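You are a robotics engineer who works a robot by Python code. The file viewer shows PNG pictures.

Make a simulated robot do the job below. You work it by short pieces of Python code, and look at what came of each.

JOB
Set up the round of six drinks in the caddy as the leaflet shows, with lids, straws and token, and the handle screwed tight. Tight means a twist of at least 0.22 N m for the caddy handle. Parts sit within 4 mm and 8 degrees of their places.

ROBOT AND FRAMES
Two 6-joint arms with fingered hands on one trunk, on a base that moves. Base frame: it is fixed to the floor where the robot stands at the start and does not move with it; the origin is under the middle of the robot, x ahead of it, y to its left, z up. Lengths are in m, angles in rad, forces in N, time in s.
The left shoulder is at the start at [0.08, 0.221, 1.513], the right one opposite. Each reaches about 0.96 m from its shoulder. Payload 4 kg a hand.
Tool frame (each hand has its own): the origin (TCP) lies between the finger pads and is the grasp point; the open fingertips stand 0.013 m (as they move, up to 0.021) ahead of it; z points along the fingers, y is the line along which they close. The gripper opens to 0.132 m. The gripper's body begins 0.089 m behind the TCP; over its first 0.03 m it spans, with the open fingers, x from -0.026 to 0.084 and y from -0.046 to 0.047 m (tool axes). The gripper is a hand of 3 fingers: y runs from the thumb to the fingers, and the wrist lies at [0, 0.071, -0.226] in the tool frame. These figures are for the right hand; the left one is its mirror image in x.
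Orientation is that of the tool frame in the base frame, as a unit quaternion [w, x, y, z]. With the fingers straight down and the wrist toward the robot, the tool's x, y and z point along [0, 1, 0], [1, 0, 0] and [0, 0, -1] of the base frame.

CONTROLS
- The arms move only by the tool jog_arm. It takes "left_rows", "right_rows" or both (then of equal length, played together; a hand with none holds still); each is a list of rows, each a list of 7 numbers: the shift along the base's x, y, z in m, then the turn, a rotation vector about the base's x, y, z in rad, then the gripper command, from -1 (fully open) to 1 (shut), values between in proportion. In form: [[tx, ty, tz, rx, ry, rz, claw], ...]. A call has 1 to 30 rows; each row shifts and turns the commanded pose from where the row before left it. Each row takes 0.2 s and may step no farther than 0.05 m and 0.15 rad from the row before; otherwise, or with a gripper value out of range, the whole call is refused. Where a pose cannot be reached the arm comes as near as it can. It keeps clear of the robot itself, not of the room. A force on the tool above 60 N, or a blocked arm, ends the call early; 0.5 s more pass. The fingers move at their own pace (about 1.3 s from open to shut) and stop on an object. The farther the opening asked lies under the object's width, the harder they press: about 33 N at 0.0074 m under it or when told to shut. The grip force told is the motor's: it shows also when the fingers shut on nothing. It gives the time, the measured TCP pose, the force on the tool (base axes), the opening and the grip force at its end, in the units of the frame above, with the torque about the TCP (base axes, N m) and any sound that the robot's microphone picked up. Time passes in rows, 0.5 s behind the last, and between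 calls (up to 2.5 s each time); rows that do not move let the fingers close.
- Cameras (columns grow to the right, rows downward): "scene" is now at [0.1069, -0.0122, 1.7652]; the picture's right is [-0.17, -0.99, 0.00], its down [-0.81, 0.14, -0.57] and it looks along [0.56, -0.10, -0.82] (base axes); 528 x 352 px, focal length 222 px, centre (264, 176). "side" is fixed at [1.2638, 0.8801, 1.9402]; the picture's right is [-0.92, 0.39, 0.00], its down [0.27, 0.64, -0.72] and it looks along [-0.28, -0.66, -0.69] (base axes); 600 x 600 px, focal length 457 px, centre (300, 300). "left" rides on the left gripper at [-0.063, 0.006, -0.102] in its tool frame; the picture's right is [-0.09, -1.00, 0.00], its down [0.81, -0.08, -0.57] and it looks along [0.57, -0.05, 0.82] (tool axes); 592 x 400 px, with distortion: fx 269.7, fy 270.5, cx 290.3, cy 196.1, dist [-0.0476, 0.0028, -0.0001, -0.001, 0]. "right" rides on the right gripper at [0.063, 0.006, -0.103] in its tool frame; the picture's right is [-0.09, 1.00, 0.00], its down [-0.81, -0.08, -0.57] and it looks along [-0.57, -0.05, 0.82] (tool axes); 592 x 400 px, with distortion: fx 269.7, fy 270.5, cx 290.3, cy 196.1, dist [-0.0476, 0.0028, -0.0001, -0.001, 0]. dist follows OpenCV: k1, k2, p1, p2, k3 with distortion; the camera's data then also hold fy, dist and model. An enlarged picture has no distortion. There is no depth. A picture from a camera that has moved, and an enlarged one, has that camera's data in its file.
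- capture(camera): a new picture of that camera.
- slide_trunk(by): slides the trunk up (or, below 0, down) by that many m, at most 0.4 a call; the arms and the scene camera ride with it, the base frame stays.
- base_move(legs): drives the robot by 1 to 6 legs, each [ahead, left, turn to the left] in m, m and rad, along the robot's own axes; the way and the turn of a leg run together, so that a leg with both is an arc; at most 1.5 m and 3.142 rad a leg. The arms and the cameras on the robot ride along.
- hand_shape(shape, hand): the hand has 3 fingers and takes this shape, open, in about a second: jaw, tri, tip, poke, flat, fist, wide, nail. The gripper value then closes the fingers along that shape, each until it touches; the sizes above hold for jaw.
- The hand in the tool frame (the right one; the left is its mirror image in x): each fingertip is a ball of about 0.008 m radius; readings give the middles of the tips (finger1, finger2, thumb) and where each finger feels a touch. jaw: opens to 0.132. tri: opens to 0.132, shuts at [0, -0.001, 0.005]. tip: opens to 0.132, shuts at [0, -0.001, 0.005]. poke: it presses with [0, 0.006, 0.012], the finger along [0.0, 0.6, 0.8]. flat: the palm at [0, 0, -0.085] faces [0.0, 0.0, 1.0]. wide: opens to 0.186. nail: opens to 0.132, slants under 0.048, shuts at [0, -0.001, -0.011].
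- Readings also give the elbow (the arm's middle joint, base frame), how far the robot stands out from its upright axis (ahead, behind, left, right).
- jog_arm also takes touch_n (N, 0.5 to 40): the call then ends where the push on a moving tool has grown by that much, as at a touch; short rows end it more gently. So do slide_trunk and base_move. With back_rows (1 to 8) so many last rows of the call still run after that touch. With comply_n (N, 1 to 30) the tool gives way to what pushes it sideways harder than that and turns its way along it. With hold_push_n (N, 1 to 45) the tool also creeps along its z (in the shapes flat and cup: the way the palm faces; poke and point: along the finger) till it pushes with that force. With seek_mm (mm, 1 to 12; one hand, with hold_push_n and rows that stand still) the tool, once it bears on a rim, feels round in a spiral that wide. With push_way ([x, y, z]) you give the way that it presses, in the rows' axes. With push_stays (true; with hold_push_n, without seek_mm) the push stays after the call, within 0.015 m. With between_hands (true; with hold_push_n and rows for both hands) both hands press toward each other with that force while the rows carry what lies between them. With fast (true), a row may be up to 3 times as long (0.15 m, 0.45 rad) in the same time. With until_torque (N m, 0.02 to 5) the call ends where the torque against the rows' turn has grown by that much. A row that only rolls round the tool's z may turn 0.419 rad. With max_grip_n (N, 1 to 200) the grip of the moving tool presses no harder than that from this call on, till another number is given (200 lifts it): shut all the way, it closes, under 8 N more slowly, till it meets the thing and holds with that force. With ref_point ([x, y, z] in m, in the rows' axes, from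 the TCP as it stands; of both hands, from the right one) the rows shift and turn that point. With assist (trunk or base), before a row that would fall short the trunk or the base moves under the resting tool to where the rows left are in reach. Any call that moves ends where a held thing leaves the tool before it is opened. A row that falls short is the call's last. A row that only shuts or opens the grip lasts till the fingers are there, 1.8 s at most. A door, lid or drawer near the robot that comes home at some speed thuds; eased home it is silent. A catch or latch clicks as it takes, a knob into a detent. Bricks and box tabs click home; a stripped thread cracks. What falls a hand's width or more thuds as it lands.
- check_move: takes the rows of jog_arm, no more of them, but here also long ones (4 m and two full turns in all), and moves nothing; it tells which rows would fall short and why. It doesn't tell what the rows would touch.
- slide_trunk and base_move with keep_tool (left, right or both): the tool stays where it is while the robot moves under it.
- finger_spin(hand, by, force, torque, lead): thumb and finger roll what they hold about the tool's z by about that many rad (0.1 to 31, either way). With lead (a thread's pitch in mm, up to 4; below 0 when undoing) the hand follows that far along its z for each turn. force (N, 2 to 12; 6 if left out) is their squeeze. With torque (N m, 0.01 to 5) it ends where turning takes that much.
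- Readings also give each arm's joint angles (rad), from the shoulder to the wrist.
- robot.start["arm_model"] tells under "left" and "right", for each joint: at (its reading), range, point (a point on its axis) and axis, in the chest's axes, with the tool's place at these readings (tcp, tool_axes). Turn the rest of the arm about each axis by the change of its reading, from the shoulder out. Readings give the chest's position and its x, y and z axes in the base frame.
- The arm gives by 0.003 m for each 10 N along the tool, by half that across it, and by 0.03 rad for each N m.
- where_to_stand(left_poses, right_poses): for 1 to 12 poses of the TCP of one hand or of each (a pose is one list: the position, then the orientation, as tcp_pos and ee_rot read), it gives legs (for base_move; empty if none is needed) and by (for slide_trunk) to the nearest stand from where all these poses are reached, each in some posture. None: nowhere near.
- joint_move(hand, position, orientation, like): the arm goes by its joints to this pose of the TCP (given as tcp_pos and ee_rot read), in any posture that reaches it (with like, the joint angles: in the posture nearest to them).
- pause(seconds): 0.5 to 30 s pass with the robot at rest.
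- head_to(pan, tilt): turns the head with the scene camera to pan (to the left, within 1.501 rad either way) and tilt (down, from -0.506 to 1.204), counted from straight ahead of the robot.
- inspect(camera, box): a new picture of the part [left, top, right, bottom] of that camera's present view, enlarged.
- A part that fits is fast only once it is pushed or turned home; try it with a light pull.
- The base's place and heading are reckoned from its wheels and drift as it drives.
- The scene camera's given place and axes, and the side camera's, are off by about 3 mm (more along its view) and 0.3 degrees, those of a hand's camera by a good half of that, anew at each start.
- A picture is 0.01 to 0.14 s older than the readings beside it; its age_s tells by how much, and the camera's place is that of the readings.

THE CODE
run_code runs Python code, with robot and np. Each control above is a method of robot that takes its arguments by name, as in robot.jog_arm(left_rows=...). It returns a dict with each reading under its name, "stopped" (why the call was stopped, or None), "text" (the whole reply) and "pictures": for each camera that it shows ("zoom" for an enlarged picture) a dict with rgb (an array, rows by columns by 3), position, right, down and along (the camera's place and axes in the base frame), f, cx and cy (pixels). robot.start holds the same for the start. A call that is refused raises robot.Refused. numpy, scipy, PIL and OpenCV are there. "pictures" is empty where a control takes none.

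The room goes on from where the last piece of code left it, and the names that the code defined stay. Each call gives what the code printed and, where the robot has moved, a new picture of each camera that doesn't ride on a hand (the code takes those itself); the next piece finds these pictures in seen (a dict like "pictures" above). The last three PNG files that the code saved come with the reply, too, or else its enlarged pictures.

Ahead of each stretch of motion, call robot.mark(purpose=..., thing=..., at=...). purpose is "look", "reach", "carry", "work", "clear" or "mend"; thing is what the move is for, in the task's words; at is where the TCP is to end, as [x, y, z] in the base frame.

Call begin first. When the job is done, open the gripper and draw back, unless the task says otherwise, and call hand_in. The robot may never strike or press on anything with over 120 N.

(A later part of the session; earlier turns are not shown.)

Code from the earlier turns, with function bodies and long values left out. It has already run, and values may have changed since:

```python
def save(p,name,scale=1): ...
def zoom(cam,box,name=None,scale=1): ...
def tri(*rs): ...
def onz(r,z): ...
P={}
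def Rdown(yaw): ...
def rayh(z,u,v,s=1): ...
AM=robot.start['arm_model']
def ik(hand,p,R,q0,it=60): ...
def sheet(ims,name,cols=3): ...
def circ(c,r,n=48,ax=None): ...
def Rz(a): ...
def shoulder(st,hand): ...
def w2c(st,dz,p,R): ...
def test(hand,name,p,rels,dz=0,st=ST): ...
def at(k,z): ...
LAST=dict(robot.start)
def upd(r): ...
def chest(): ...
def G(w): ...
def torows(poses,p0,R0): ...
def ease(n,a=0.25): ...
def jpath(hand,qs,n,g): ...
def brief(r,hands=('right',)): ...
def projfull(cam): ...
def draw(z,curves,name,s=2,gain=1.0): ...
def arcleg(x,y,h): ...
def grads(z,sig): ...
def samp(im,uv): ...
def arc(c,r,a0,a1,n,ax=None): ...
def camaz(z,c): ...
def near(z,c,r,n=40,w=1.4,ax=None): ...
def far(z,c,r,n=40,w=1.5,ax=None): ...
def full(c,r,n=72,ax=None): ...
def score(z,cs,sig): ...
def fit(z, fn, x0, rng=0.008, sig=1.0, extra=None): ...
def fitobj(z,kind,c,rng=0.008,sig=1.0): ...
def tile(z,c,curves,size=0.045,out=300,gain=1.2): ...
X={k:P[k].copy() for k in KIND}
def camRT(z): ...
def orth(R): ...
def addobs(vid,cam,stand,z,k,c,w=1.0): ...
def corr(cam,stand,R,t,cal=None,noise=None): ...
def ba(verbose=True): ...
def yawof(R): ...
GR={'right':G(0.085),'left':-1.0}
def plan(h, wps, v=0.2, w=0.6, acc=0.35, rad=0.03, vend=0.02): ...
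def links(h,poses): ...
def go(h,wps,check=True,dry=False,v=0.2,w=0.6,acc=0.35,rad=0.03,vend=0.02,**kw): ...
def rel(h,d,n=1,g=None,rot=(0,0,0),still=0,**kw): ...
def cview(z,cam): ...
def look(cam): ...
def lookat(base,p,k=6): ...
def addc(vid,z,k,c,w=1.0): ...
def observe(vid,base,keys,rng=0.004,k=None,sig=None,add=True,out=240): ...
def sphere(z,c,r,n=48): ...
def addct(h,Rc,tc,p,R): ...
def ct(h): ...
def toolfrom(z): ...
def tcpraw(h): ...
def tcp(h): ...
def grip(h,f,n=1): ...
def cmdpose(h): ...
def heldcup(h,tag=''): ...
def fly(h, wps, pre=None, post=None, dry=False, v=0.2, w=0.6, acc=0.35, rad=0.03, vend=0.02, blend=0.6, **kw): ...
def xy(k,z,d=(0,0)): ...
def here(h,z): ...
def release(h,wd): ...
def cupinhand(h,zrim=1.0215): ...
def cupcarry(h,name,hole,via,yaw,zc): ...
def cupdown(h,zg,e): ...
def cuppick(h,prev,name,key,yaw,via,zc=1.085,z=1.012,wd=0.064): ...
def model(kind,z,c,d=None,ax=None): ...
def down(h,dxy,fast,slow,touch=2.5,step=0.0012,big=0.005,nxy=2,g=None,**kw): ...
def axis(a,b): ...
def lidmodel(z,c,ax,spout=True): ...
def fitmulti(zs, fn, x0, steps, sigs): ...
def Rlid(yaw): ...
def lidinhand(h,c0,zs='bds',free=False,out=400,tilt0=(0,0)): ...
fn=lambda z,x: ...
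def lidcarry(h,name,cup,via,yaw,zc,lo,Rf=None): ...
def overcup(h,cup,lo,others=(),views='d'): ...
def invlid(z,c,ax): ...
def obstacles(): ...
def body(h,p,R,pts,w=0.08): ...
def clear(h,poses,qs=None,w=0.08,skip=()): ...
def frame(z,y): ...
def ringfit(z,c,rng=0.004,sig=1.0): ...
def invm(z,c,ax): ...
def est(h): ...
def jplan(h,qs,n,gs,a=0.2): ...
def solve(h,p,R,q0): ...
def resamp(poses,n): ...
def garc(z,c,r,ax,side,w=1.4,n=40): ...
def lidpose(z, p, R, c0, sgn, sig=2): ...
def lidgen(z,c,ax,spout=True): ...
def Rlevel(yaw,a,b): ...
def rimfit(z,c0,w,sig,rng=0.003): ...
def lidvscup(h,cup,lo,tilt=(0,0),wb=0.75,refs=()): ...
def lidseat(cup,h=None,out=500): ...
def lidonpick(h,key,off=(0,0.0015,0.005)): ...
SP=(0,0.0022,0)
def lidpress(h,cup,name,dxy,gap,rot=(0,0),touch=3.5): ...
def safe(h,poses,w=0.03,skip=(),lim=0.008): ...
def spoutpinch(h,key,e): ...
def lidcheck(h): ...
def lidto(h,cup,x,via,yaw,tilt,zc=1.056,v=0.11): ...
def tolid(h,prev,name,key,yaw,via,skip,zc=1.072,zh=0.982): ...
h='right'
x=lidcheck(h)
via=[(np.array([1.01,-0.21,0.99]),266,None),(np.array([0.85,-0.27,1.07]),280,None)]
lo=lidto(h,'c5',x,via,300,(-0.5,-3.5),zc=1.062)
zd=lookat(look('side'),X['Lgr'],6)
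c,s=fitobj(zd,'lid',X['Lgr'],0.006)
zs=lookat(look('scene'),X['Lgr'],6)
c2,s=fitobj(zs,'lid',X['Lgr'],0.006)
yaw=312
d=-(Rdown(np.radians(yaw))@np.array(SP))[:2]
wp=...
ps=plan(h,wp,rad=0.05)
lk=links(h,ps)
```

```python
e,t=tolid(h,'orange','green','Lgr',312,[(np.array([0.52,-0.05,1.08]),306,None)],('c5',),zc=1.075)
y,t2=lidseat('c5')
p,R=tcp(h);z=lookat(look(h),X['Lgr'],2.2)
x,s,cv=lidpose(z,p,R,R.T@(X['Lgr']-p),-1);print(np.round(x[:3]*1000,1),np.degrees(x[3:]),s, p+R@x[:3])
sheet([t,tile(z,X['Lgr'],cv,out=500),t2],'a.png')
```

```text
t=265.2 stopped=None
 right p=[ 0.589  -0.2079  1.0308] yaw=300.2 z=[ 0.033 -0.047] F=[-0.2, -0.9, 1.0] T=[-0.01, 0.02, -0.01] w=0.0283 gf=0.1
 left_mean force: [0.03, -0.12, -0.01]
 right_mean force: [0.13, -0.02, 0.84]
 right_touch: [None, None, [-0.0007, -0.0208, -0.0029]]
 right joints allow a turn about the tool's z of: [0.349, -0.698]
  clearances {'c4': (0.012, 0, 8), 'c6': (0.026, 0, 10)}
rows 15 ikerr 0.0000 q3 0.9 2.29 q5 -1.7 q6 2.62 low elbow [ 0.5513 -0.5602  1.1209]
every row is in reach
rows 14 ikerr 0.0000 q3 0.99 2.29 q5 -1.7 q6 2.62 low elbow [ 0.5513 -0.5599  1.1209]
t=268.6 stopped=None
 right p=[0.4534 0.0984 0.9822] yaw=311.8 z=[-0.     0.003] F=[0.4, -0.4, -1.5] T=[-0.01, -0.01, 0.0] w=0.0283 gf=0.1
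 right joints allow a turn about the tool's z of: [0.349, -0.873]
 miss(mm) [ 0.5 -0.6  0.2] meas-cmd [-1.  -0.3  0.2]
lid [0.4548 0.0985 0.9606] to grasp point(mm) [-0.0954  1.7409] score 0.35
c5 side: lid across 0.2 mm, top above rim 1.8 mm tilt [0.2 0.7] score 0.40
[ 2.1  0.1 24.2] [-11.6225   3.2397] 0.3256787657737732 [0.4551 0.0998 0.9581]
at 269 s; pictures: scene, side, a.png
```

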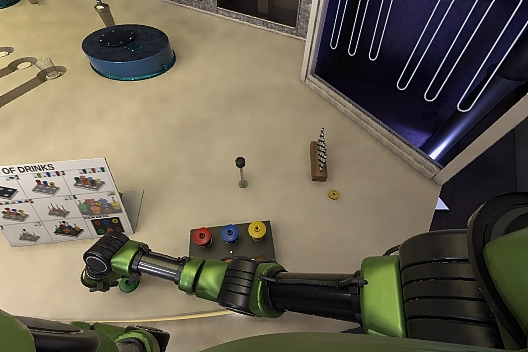

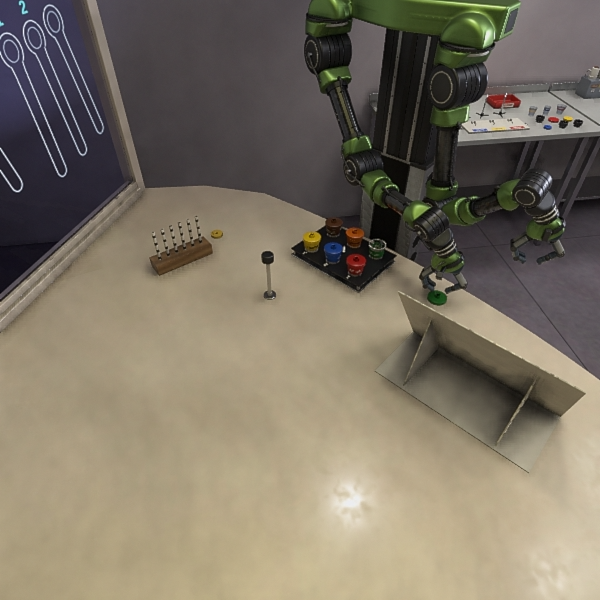

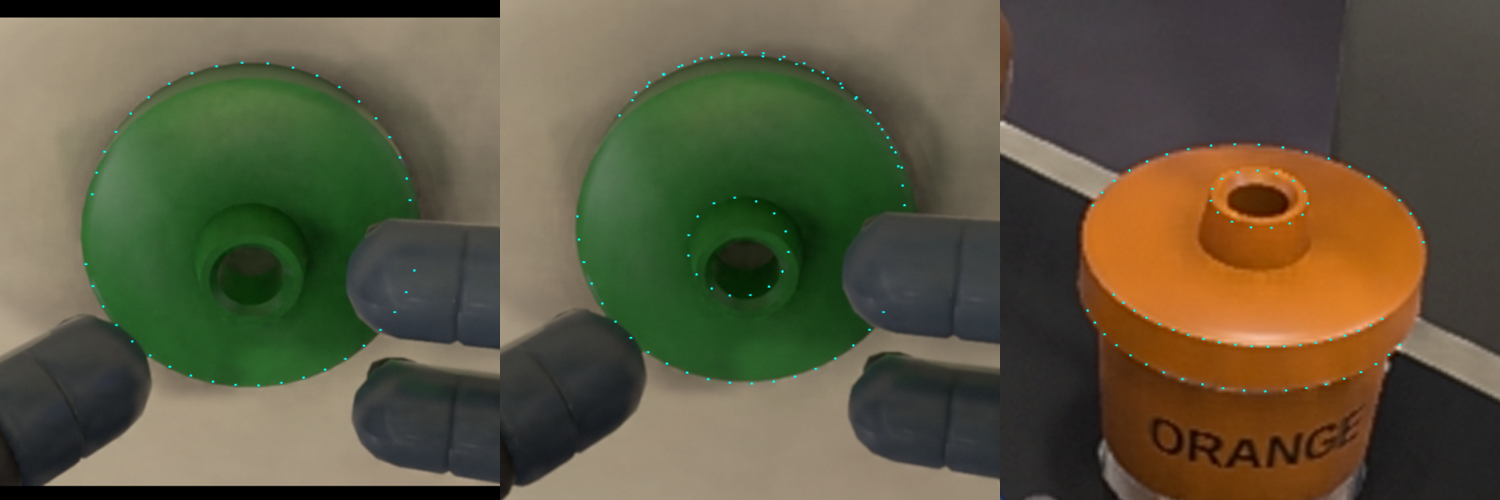

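```python
spoutpinch(h,'Lgr',np.array([-0.0004,0.0014]))
print(LAST['right_fingertips'])
robot.mark(purpose='carry',thing='green lid',at=xy('c4',1.035,(0,0)))
r=rel(h,(0,0,0.012),2)
x=lidcheck(h)
```

```text
t=271.6 stopped=stopped in row 12 (right hand): the force on the tool changed by as much as was asked; the commanded pose now lies on the row's line, as far along as the tool got
 right p=[0.4523 0.1006 0.9602] yaw=311.8 z=[-0.001  0.004] F=[0.7, -0.5, 1.6] T=[0.05, 0.02, -0.03] w=0.0280 gf=0.1
 right_touch: [None, None, [-0.0013, -0.022, -0.0011]]
 right joints allow a turn about the tool's z of: [0.349, -0.698]
 stopped in row 12 (right hand): the force on the tool changed by as much as was asked; the commanded pose now lies on the row's line, as far along as the tool got
lid [0.4525 0.0991 0.9606] to grasp point(mm) [-1.32    0.1135] score 0.27
t=273.5 stopped=None
 right p=[0.4518 0.0989 0.9578] yaw=311.8 z=[0.    0.001] F=[0.2, -0.1, 1.5] T=[-0.01, -0.01, 0.02] w=0.0114 gf=3.3
 left_mean force: [-0.02, -0.04, -0.15]
 right_mean force: [0.08, 0.12, 2.24]
 right_touch: [[0.0062, 0.01, -0.0044], [-0.0064, 0.0116, -0.0045], [-0.0018, -0.005, -0.0099]]
 right joints allow a turn about the tool's z of: [0.349, -0.698]
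[[0.012, 0.014, -0.0105], [-0.0124, 0.016, -0.0108], [-0.0003, -0.0119, -0.0131]]
t=274.4 stopped=None
 right p=[0.4526 0.0984 0.9704] yaw=311.8 z=[0.    0.002] F=[-1.0, -0.3, -0.4] T=[-0.01, 0.03, 0.04] w=0.0110 gf=3.0
 right_touch: [[0.0062, 0.0101, -0.0069], [-0.007, 0.0121, -0.0066], [0.0003, -0.0045, -0.0096]]
 right joints allow a turn about the tool's z of: [0.349, -0.873]
lid in tool [-0.2  4.9 -2.3] tilt [-0.3 -1. ] score 0.27 tips [[0.012, 0.014, -0.0105], [-0.0124, 0.016, -0.0108], [-0.0003, -0.0119, -0.0131]]
at 274 s; pictures: scene, side, a.png
```

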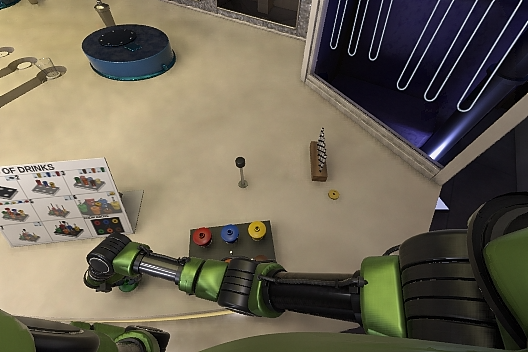

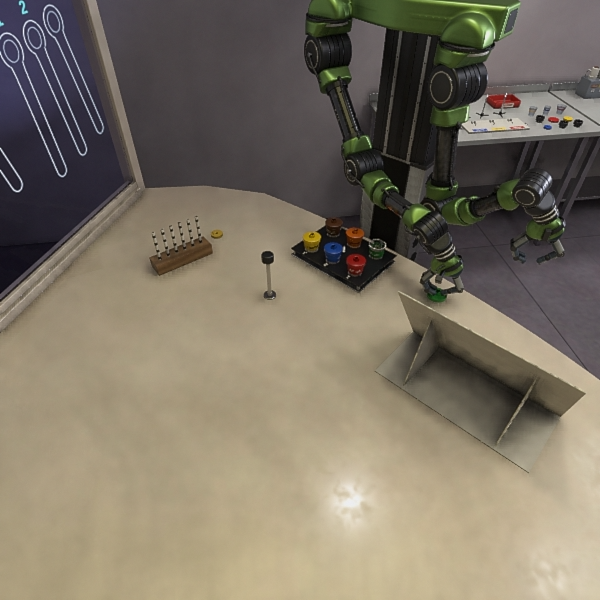

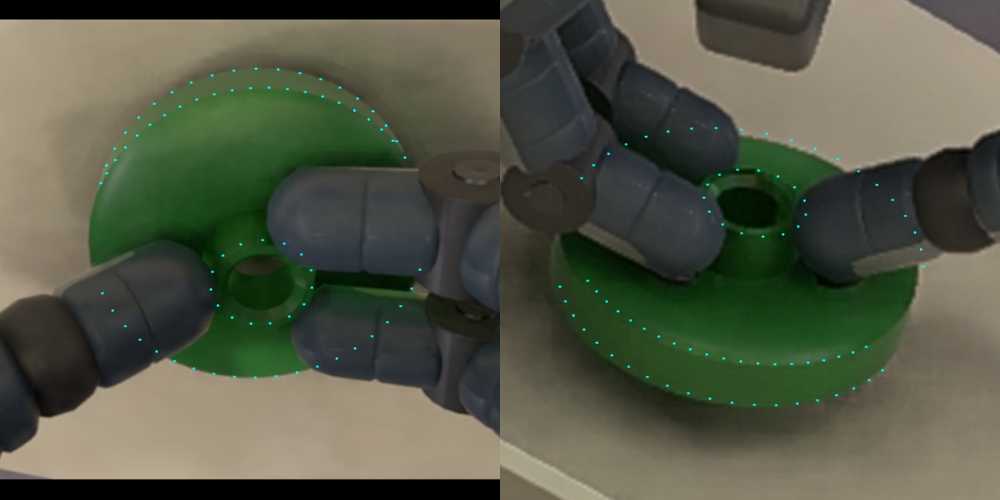

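```python
via=[(np.array([0.495,0.03,1.058]),312,None)]
lo=lidto(h,'c4',x,via,312,(-0.3,-1.5),zc=1.058)
print(LAST['right_fingertips'])
o=lidvscup(h,'c4',lo)
```

```text
clearances {'c5': (0.034, 16, 10)}
rows 17 ikerr 0.0001 q3 1.03 2.07 q5 -1.64 q6 2.5 low elbow [ 0.5578 -0.4874  1.1264]
t=278.3 stopped=None
 right p=[ 0.5429 -0.126   1.0471] yaw=312.2 z=[ 0.022 -0.017] F=[-1.2, 0.2, 0.6] T=[-0.01, 0.01, -0.03] w=0.0110 gf=5.1
 right_touch: [[0.0062, 0.0104, -0.0066], [-0.0068, 0.0127, -0.0053], [-0.0007, -0.0049, -0.0102]]
 right joints allow a turn about the tool's z of: [0.524, -0.698]
 miss(mm) [-0.7  2.2  0.5] meas-cmd [-2.5  1.9  0. ]
[[0.012, 0.014, -0.0105], [-0.0124, 0.016, -0.0108], [-0.0003, -0.0119, -0.0131]]
hand cam: lid in tool [ 0.5  4.5 -4.1] tilt in tool [ 0.6 -1.2] in world [-1.  -0.3] score 0.33
  rim by hand cam d(mm) [0.3 3.7] score 0.45  lid-rim [-0.8 -0.7 20.8]
side cam: rim d(mm) [1.3 0.9] score 0.52 lid-rim [-1.3 -0.4] across view 0.9 along view -1.0 t [-0.83  0.56] tilt [ 1.7 -1.1]
at 278 s; pictures: scene, side, a.png
```

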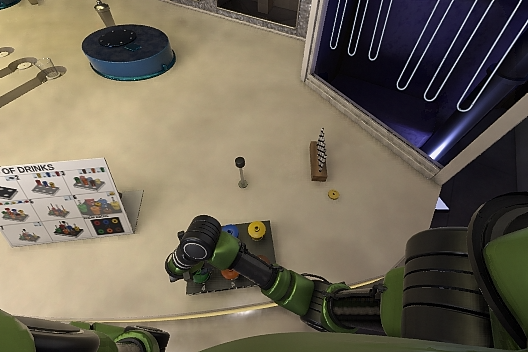

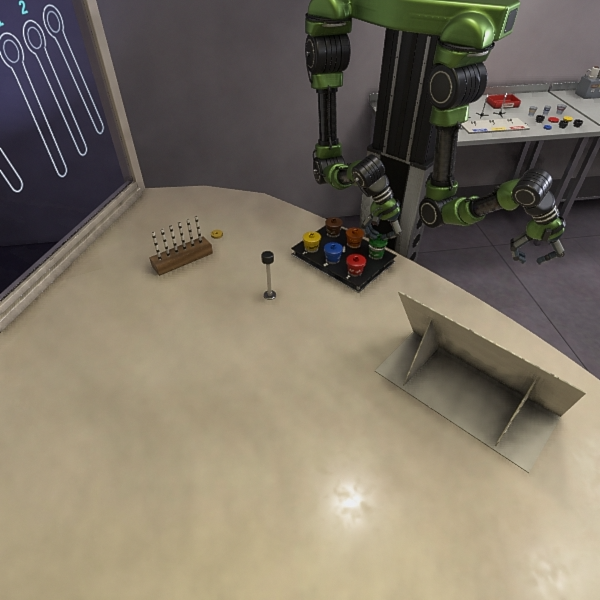

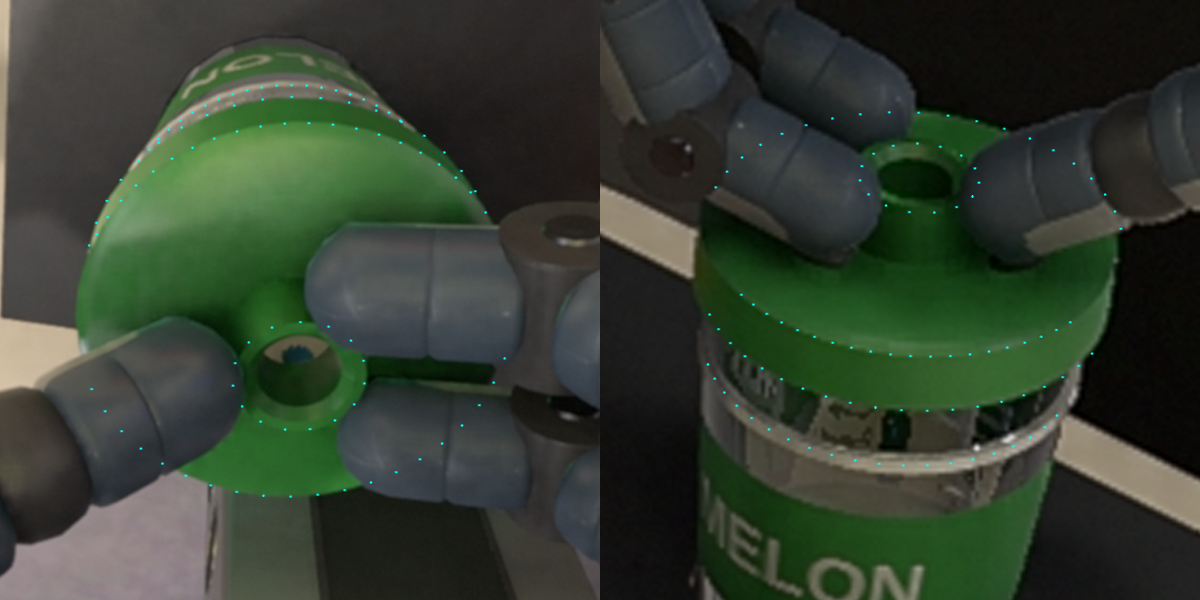

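```python
r=lidpress(h,'c4','green',(0.0011,0.0004),0.0172)
```

```text
t=281.1 stopped=stopped in row 12 (right hand): the force on the tool changed by as much as was asked; the commanded pose now lies on the row's line, as far along as the tool got
 right p=[ 0.5441 -0.128   1.0305] yaw=312.2 z=[ 0.021 -0.018] F=[0.3, -0.4, -0.1] T=[-0.02, 0.01, -0.03] w=0.0116 gf=5.4
 right_touch: [[0.0059, 0.0094, -0.006], [-0.0066, 0.0114, -0.0048], [-0.0011, -0.0054, -0.0093]]
 right joints allow a turn about the tool's z of: [0.524, -0.698]
 heard: snap
 stopped in row 12 (right hand): the force on the tool changed by as much as was asked; the commanded pose now lies on the row's line, as far along as the tool got
went down 16.9 of 17.2
c4 side: lid across -0.9 mm, top above rim 1.6 mm tilt [ 1.6 -0.2] score 0.28
at 281 s; pictures: scene, side, a.png
```

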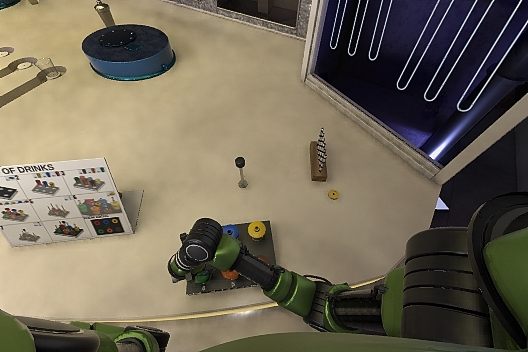

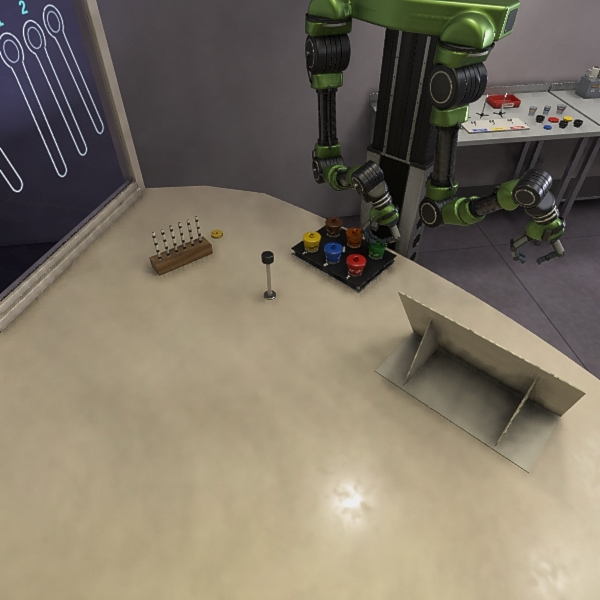

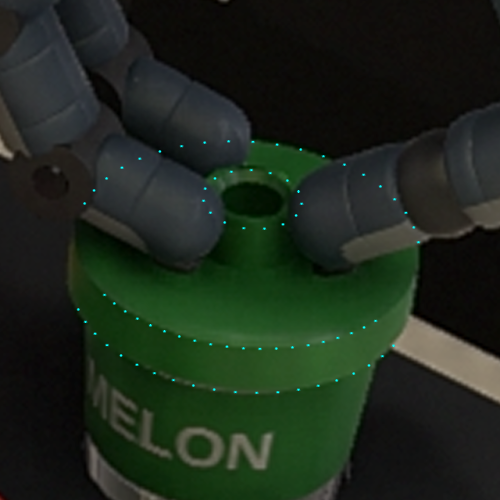

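```python
S=look('scene');D=look('side')
cs=np.array([1.146,-0.394,1.04])
zs=lookat(S,cs,4);zd=lookat(D,cs,6)
save(zs,'a.png',2.5);save(zd,'b.png',2)
z=zoom('scene',[0,150,150,250]);save(z,'c.png',2.5)
print({k:np.round(v,4).tolist() for k,v in P.items() if k.startswith('st')})
```

```text
{'stud': [0.6437, -0.1894, 1.0058], 'st1': [1.2222, -0.3862, 1.0948], 'st2': [1.1927, -0.3929, 1.095], 'st3': [1.1635, -0.3997, 1.0951], 'st4': [1.1343, -0.4068, 1.0949], 'st5': [1.1053, -0.4142, 1.0946], 'st6': [1.0759, -0.4205, 1.0948]}
at 281 s; pictures: a.png, b.png, c.png
```

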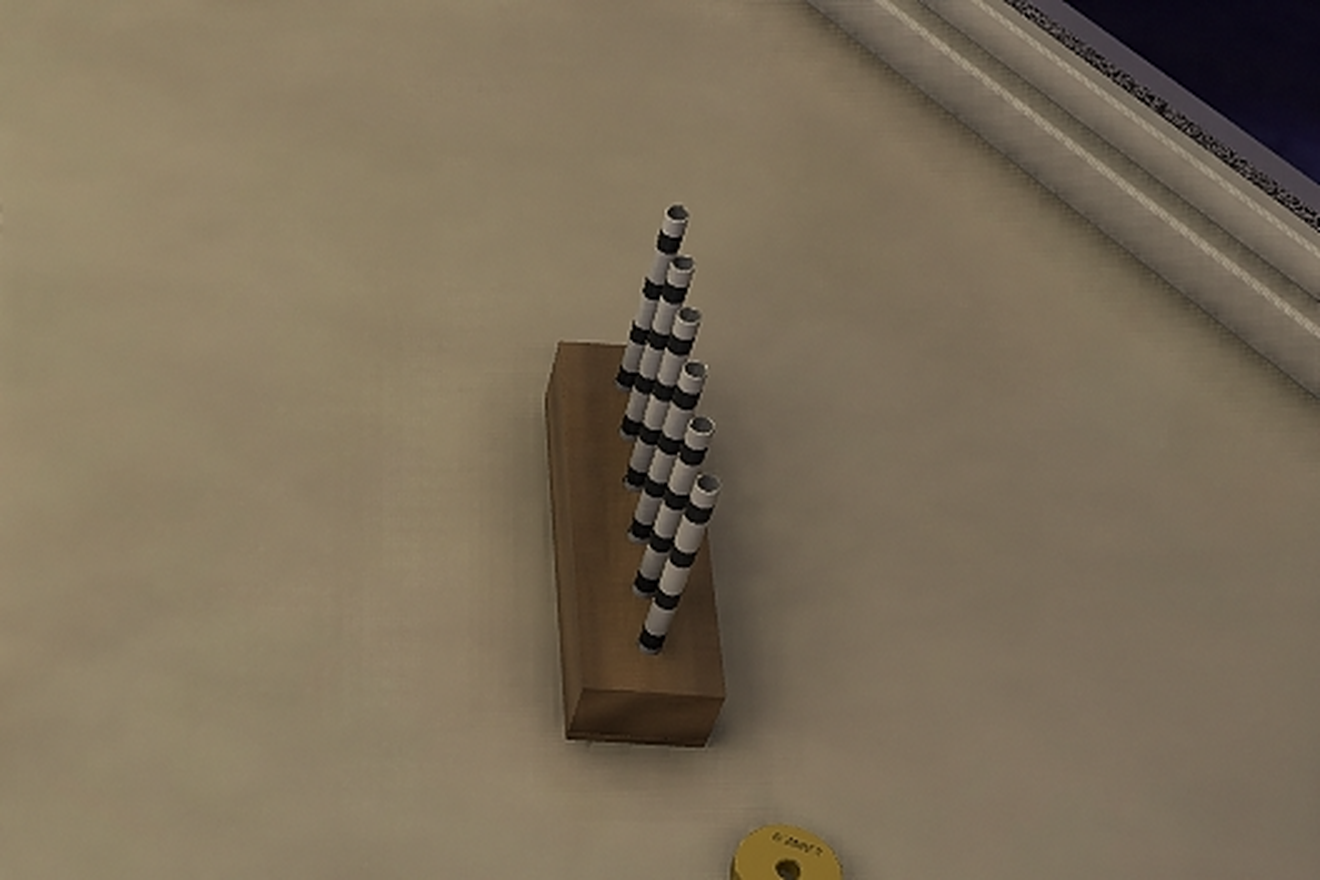

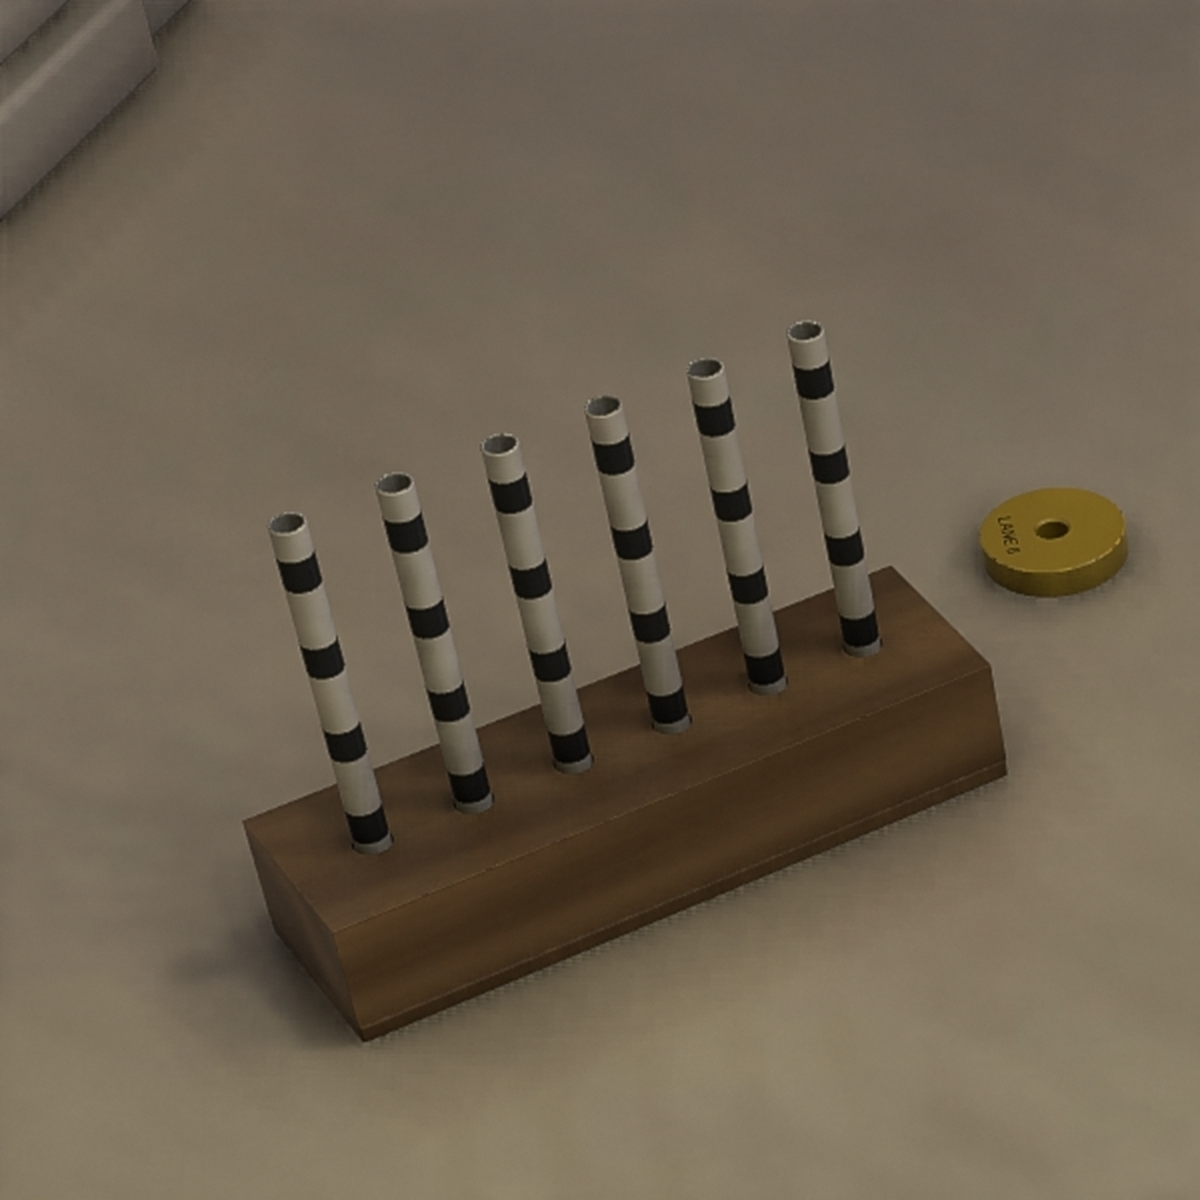

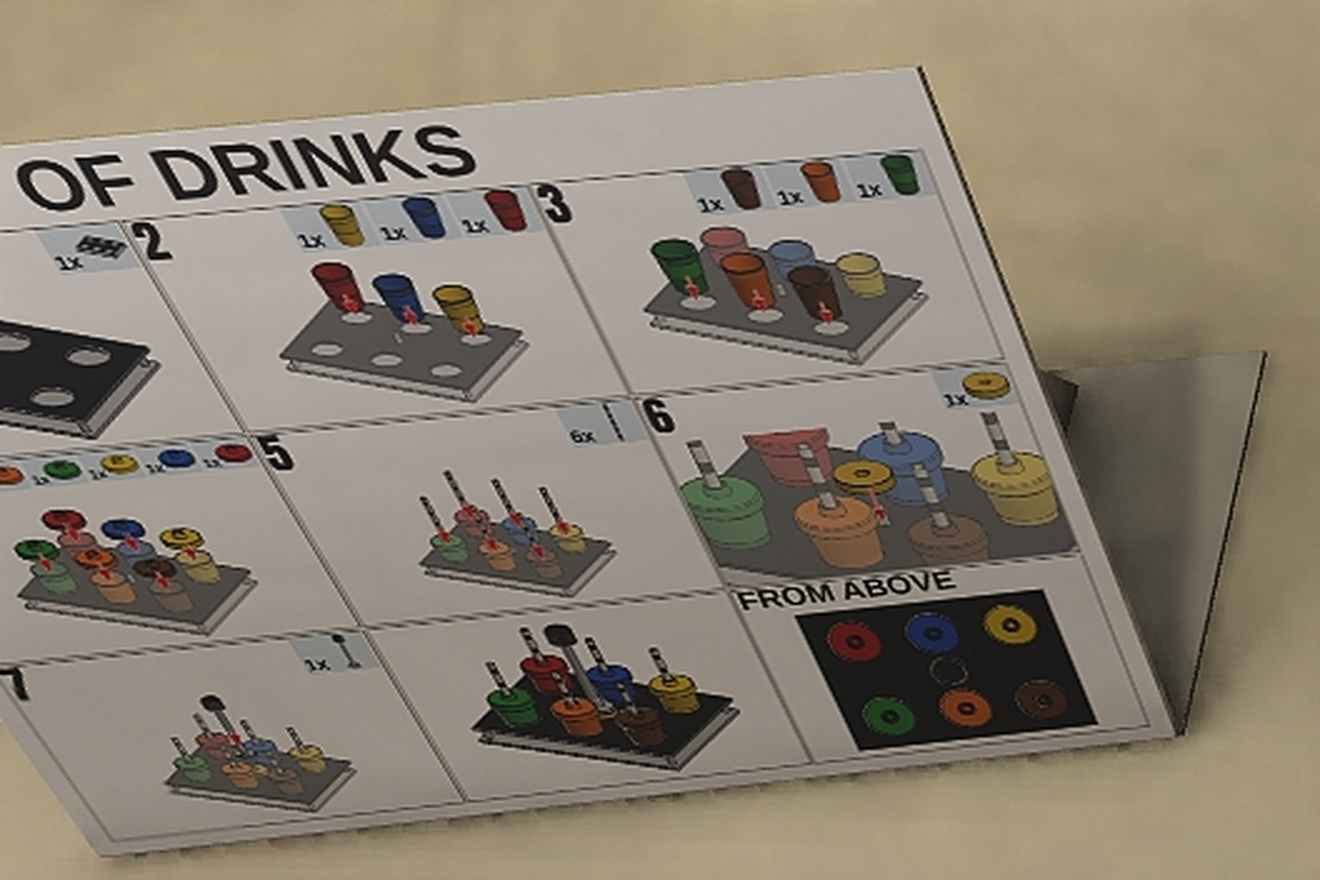

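```python
import os,glob
fs=sorted(glob.glob('*.png'),key=os.path.getmtime);print(len(fs),fs[:10],fs[-10:],os.getcwd())
print(robot.start['pictures'].keys())
sp=[(676,213),(682,264),(689,316),(695,370),(702,426),(707,484)]
dp=[(288,523),(394,483),(499,444),(602,406),(705,368),(805,330)]
db=[(373,846),(474,805),(573,765),(672,726),(767,687),(862,649)]
ST_={}
for i,(a,b) in enumerate(zip(sp,dp)):
    p_,e_=tri(rayh(zs,*a,2.5),rayh(zd,*b,2));ST_[i+1]=p_;print(i+1,np.round(p_,4),np.round(np.array(e_)*1000,1),np.round(onz(rayh(zd,*db[i],2),0.989),4))
im=[np.asarray(robot.start['pictures'][k]['rgb']).astype(np.uint8) for k in robot.start['pictures']]
sheet(im,'a.png',2)
```

```text
3 ['a.png', 'b.png', 'c.png'] ['a.png', 'b.png', 'c.png'] /workdir/runs/start0
dict_keys(['scene', 'right', 'left', 'side'])
1 [ 1.22   -0.3759  1.0974] [0.3 0.3] [ 1.2206 -0.3775  0.989 ]
2 [ 1.191  -0.3837  1.0971] [0.5 0.5] [ 1.1915 -0.3851  0.989 ]
3 [ 1.1621 -0.3914  1.0969] [0.4 0.4] [ 1.1625 -0.3926  0.989 ]
4 [ 1.1331 -0.3988  1.0968] [0.5 0.5] [ 1.1331 -0.3998  0.989 ]
5 [ 1.1037 -0.4063  1.0969] [0.3 0.3] [ 1.1043 -0.4075  0.989 ]
6 [ 1.0744 -0.4132  1.0973] [0.6 0.6] [ 1.0751 -0.4149  0.989 ]
at 281 s; pictures: a.png
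```

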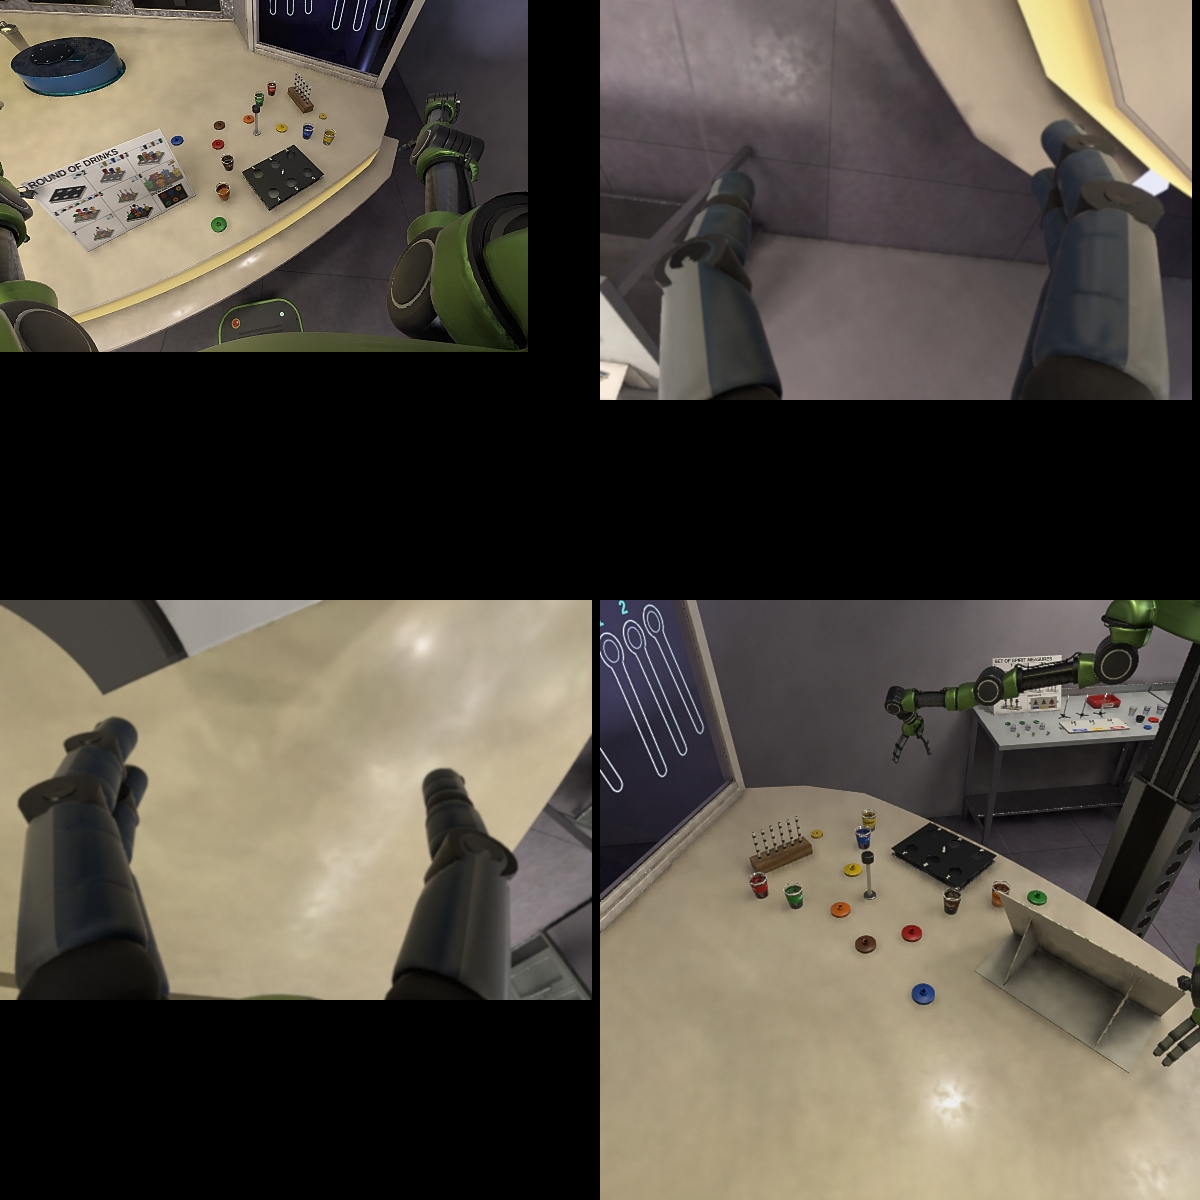

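```python
RG=np.array(AM['right']['range']);st0=tuple(LAST['robot x, y, heading']);dz0=LAST['chest position'][2]-1.5123
def ikw(st,dz,p,yaw,hand='right',R=None):
    v=np.array(p)-shoulder(st,hand);az=np.arctan2(v[1],v[0])
    pc,Rc=w2c(st,dz,p,Rdown(np.radians(yaw)) if R is None else R)
    q,e=ik(hand,pc,Rc,[-(az-st[2]),0.4,0,1.6,0.5,-1.5,2.4],100)
    m=min(min(q[i]-RG[i,0],RG[i,1]-q[i]) for i in (0,1,3,4,5,6))
    return q,e,(m if e<1e-3 else -e)
def azof(st,p,hand='right'): v=np.array(p)-shoulder(st,hand);return np.degrees(np.arctan2(v[1],v[0]))
def best(st,dz,p,rels=range(-175,-100,10)):
    az=azof(st,p);o=[(ikw(st,dz,p,az+r)[2],(az+r)%360) for r in rels];return o
print(dz0)
for nm,st,dz in [('now',st0,dz0),('up',st0,0.06)]:
    print(nm)
    for k,p_ in [('c%d'%i,np.r_[X['c%d'%i][:2],1.18]) for i in range(1,7)]+[('st1',np.r_[ST_[1][:2],1.075]),('st6',np.r_[ST_[6][:2],1.075]),('tok',X['token']),('hand',np.array([0.93,-0.1145,1.10])),('stud',np.array([0.639,-0.19,1.17])),('studlow',np.array([0.639,-0.19,1.0]))]:
        print(' ',k,' '.join('%d:%.2f'%(y,m) for m,y in best(st,dz,p_)))
```

```text
-0.014599999999999946
now
  c1 263:-0.02 273:0.05 283:0.18 293:0.15 303:0.10 313:0.04 323:-0.01 333:-0.04
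  c2 255:-0.03 265:0.04 275:0.10 285:0.06 295:0.02 305:-0.02 315:-0.04 325:-0.07
  c3 244:-0.03 254:0.03 264:0.04 274:0.01 284:-0.02 294:-0.04 304:-0.06 314:-0.09
  c4 276:-0.03 286:0.04 296:0.11 306:0.08 316:0.03 326:-0.01 336:-0.04 346:-0.06
  c5 269:-0.03 279:0.02 289:0.03 299:-0.00 309:-0.02 319:-0.04 329:-0.07 339:-0.10
  c6 259:-0.09 269:-0.08 279:-0.07 289:-0.06 299:-0.05 309:-0.06 319:-0.08 329:-0.12
  st1 199:-0.01 209:0.17 219:0.36 229:0.55 239:0.68 249:0.62 259:0.55 269:0.48
  st6 199:-0.02 209:0.12 219:0.29 229:0.45 239:0.41 249:0.33 259:0.25 269:0.16
  tok 192:-0.01 202:0.18 212:0.38 222:0.57 232:0.60 242:0.50 252:0.40 262:0.30
  hand 234:-0.02 244:0.11 254:0.28 264:0.44 274:0.41 284:0.33 294:0.25 304:0.17
  stud 262:-0.03 272:0.04 282:0.10 292:0.06 302:0.01 312:-0.02 322:-0.05 332:-0.08
  studlow 262:-0.01 272:0.16 282:0.35 292:0.44 302:0.47 312:0.38 322:0.27 332:0.17
up
  c1 263:-0.02 273:0.09 283:0.24 293:0.33 303:0.27 313:0.20 323:0.12 333:0.03
  c2 255:-0.02 265:0.09 275:0.24 285:0.27 295:0.21 305:0.13 315:0.05 325:-0.01
  c3 244:-0.02 254:0.09 264:0.16 274:0.18 284:0.18 294:0.10 304:0.01 314:-0.03
  c4 276:-0.02 286:0.09 296:0.24 306:0.28 316:0.22 326:0.14 336:0.06 346:-0.01
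  c5 269:-0.02 279:0.09 289:0.13 299:0.15 309:0.17 319:0.09 329:0.00 339:-0.03
  c6 259:-0.04 269:-0.03 279:-0.03 289:-0.02 299:-0.01 309:0.01 319:-0.01 329:-0.05
  st1 199:-0.01 209:0.21 219:0.44 229:0.65 239:0.73 249:0.62 259:0.46 269:-0.00
  st6 199:-0.01 209:0.16 219:0.35 229:0.53 239:0.58 249:0.49 259:0.40 269:0.31
  tok 192:-0.00 202:0.24 212:0.46 222:0.67 232:0.78 242:0.68 252:0.57 262:0.47
  hand 234:-0.01 244:0.15 254:0.34 264:0.52 274:0.57 284:0.49 294:0.40 304:0.31
  stud 262:-0.02 272:0.10 282:0.24 292:0.26 302:0.21 312:0.13 322:0.05 332:-0.02
  studlow 262:-0.01 272:0.21 282:0.43 292:0.63 302:0.65 312:0.55 322:0.44 332:0.33
at 281 s; pictures: none, as the robot has not moved
```

```python
def stand(a,l,t=0): return tuple(np.r_[np.array(st0[:2])+(Rz(st0[2])@np.array([a,l,0]))[:2],st0[2]+t])
for a,l,t,dz in [(0,0,0,0.07),(-0.04,0,0,0.06),(-0.06,0,0,0.06),(-0.03,-0.04,0,0.06),(0,-0.05,0,0.06),(0,0,-0.2,0.06)]:
    st=stand(a,l,t);print(a,l,t,dz)
    for k,p_ in [('c6',np.r_[X['c6'][:2],1.17]),('c5',np.r_[X['c5'][:2],1.17]),('c3',np.r_[X['c3'][:2],1.17]),('st1',np.r_[ST_[1][:2],1.07]),('tok',X['token'])]:
        print(' ',k,' '.join('%d:%.2f'%(y,m) for m,y in best(st,dz,p_,range(-165,-100,10))))
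```

```text
0 0 0 0.07
  c6 269:-0.01 279:-0.01 289:0.00 299:0.02 309:0.05 319:0.02 329:-0.03
  c5 279:0.11 289:0.17 299:0.18 309:0.21 319:0.14 329:0.05 339:-0.02
  c3 254:0.11 264:0.20 274:0.21 284:0.23 294:0.15 304:0.06 314:-0.01
  st1 209:0.23 219:0.46 229:0.68 239:0.66 249:0.54 259:0.30 269:-0.01
  tok 202:0.24 212:0.48 222:0.69 232:0.81 242:0.70 252:0.60 262:0.49
-0.04 0 0 0.06
  c6 263:0.02 273:0.03 283:0.05 293:0.07 303:0.10 313:0.01 323:-0.03
  c5 274:0.10 284:0.21 294:0.23 304:0.21 314:0.13 324:0.04 334:-0.02
  c3 251:0.10 261:0.25 271:0.29 281:0.22 291:0.14 301:0.06 311:-0.01
  st1 210:0.28 220:0.37 230:-0.00 240:-0.01 250:-0.03 260:-0.04 270:-0.05
  tok 204:0.24 214:0.46 224:0.67 234:0.81 244:0.71 254:0.60 264:0.50
-0.06 0 0 0.06
  c6 261:0.05 271:0.07 281:0.09 291:0.11 301:0.11 311:0.01 321:-0.03
  c5 271:0.10 281:0.25 291:0.27 301:0.22 311:0.14 321:0.05 331:-0.02
  c3 250:0.10 260:0.25 270:0.30 280:0.23 290:0.15 300:0.07 310:-0.01
  st1 210:-0.02 220:-0.02 230:-0.03 240:-0.03 250:-0.04 260:-0.05 270:-0.06
  tok 205:0.24 215:0.47 225:0.68 235:0.82 245:0.73 255:0.62 265:0.52
-0.03 -0.04 0 0.06
  c6 270:0.07 280:0.08 290:0.10 300:0.12 310:0.11 320:0.02 330:-0.03
  c5 279:0.09 289:0.25 299:0.29 309:0.22 319:0.15 329:0.06 339:-0.01
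  c3 257:0.10 267:0.25 277:0.30 287:0.23 297:0.15 307:0.07 317:-0.01
  st1 213:0.24 223:0.48 233:0.56 243:0.42 253:-0.00 263:-0.02 273:-0.03
  tok 208:0.23 218:0.46 228:0.67 238:0.79 248:0.69 258:0.59 268:0.48
0 -0.05 0 0.06
  c6 275:0.04 285:0.05 295:0.07 305:0.10 315:0.10 325:0.01 335:-0.03
  c5 283:0.10 293:0.25 303:0.28 313:0.22 323:0.14 333:0.05 343:-0.01
  c3 261:0.10 271:0.25 281:0.28 291:0.22 301:0.14 311:0.05 321:-0.01
  st1 213:0.21 223:0.43 233:0.64 243:0.79 253:0.70 263:0.58 273:0.37
  tok 208:0.24 218:0.47 228:0.67 238:0.78 248:0.67 258:0.56 268:0.45
0 0 -0.2 0.06
  c6 264:0.04 274:0.06 284:0.08 294:0.10 304:0.10 314:0.01 324:-0.03
  c5 274:0.10 284:0.24 294:0.26 304:0.22 314:0.14 324:0.05 334:-0.02
  c3 252:0.10 262:0.25 272:0.29 282:0.23 292:0.15 302:0.06 312:-0.01
  st1 211:0.29 221:0.26 231:-0.01 241:-0.02 251:-0.03 261:-0.04 271:-0.05
  tok 205:0.23 215:0.46 225:0.67 235:0.81 245:0.71 255:0.61 265:0.50
at 281 s; pictures: none, as the robot has not moved
```

```python
robot.mark(purpose='clear',thing='green lid',at=here(h,1.116))
release(h,0.028)
r=upd(robot.slide_trunk(by=0.085));brief(r,('right','left'));print(r['trunk travel left (down, up)'],r['chest position'])
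robot.mark(purpose='reach',thing='straw',at=[float(ST_[6][0]),float(ST_[6][1]),1.062])
r=upd(robot.hand_shape(shape='jaw',hand='right'));GR[h]=-1.0;brief(r)
ims=[]
for i in range(1,7):
    y,t=lidseat('c%d'%i,out=330);ims.append(t)
sheet(ims,'a.png')
```

```text
t=282.8 stopped=None
 right p=[ 0.5444 -0.1274  1.0305] yaw=312.2 z=[ 0.021 -0.017] F=[0.3, -0.6, 0.4] T=[0.0, 0.03, 0.04] w=0.0285 gf=0.0
 left_mean force: [0.05, -0.01, 0.04]
 right_mean force: [0.28, -0.13, 1.1]
 right_touch: [None, None, [-0.0017, -0.0206, -0.0032]]
 right joints allow a turn about the tool's z of: [0.524, -0.698]
t=284.3 stopped=None
 right p=[ 0.5443 -0.128   1.1153] yaw=312.2 z=[ 0.022 -0.017] F=[0.4, 0.9, -0.6] T=[-0.01, -0.01, 0.01] w=0.0282 gf=0.1
 left p=[0.2493 0.201  1.195 ] yaw=319.9 z=[ 0.006 -0.004] F=[-0.3, -0.2, -0.6] T=[0.01, 0.05, 0.0] w=0.0283 gf=0.0
[-0.836, 0.004] [0.3815, -0.3922, 1.5827]
t=285.2 stopped=None
 right p=[ 0.544  -0.1274  1.1148] yaw=312.1 z=[ 0.022 -0.017] F=[-0.4, -0.2, 0.3] T=[-0.03, 0.03, 0.0] w=0.1310 gf=0.1
c1 side: lid across -0.2 mm, top above rim 2.1 mm tilt [0.4 0.6] score 0.38
c2 side: lid across -0.4 mm, top above rim 1.8 mm tilt [0.2 0.7] score 0.37
c3 side: lid across -0.6 mm, top above rim 1.5 mm tilt [0.4 0.1] score 0.39
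c4 side: lid across -1.4 mm, top above rim 1.8 mm tilt [0.4 0.9] score 0.36
c5 side: lid across 0.2 mm, top above rim 1.7 mm tilt [0.3 0.8] score 0.37
c6 side: lid across -0.2 mm, top above rim 1.3 mm tilt [0.5 0.9] score 0.30
at 285 s; pictures: scene, side, a.png
```

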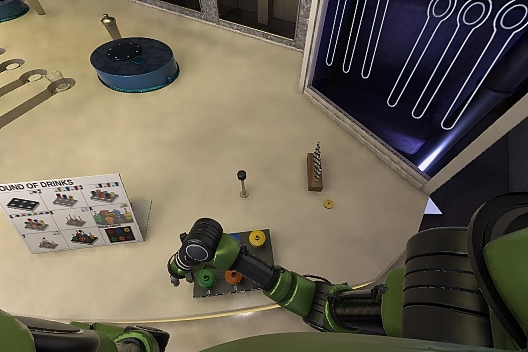

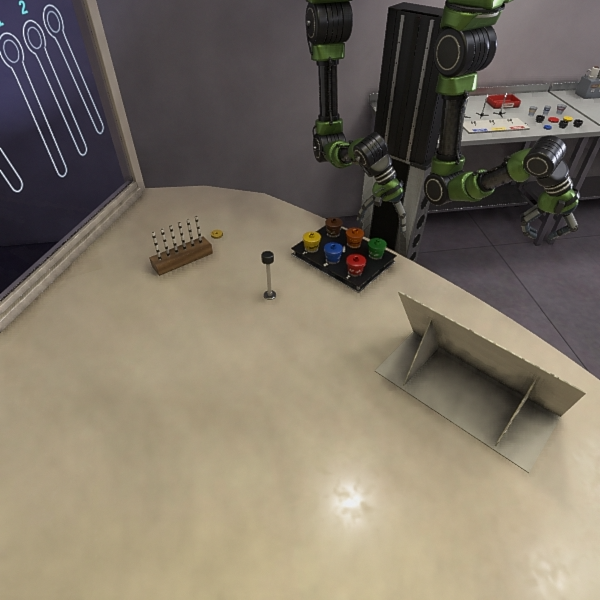

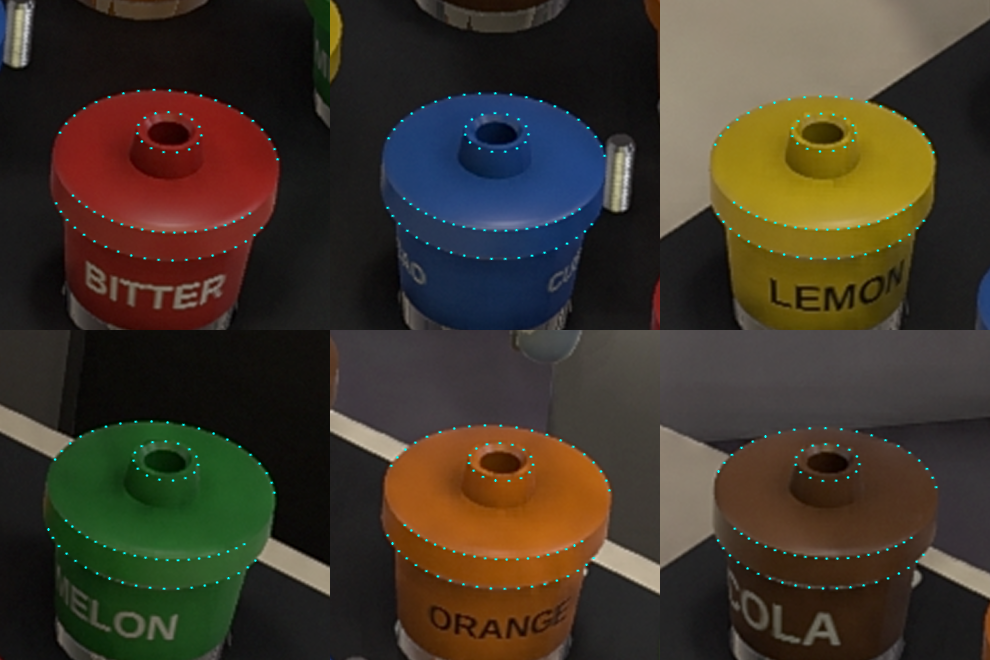

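```python
for i in ST_: ST_[i][2]=1.097
SG=np.array([0,0.003,0])
def stxy(i,z,yaw): d=Rdown(np.radians(yaw))@SG;return np.array([ST_[i][0]-d[0],ST_[i][1]-d[1],z])
yaw=255
wp=[(np.array([0.85,-0.30,1.135]),280,G(0.05)),(stxy(6,1.125,yaw),yaw,G(0.03))]
safe(h,plan(h,wp,v=0.25,rad=0.1),w=0.06)
fly(h,wp,v=0.25,rad=0.1)
B=look(h);z=lookat(B,ST_[6]-[0,0,0.01],2.0)
draw(z,[circ(ST_[i],0.00525,24) for i in (6,5,4)],'a.png',2)
zd=lookat(look('side'),ST_[6]+[0,0,0.02],5);save(zd,'b.png',1.5)
print(LAST['right_fingertips'],LAST['chest position'])
```

```text
clearances {'straws': (0.018, 14, 7)}
rows 16 ikerr 0.0000 q3 1.57 2.18 q5 -1.78 q6 2.43 low elbow [ 0.5602 -0.5396  1.2065]
t=289.8 stopped=None
 right p=[ 1.0778 -0.4105  1.125 ] yaw=255.0 z=[-0.    -0.003] F=[-1.1, 0.1, -0.3] T=[-0.01, 0.0, -0.03] w=0.0288 gf=0.1
 right joints allow a turn about the tool's z of: [0.873, -0.698]
 miss(mm) [ 2.6 -0.1 -0. ] meas-cmd [ 1.  -0.6  0.2]
[[0.0115, 0.0227, 0.0044], [-0.0119, 0.0228, 0.0066], [-0.0006, -0.0241, 0.0034]] [0.3842, -0.3914, 1.5826]
at 290 s; pictures: scene, side, a.png, b.png
```

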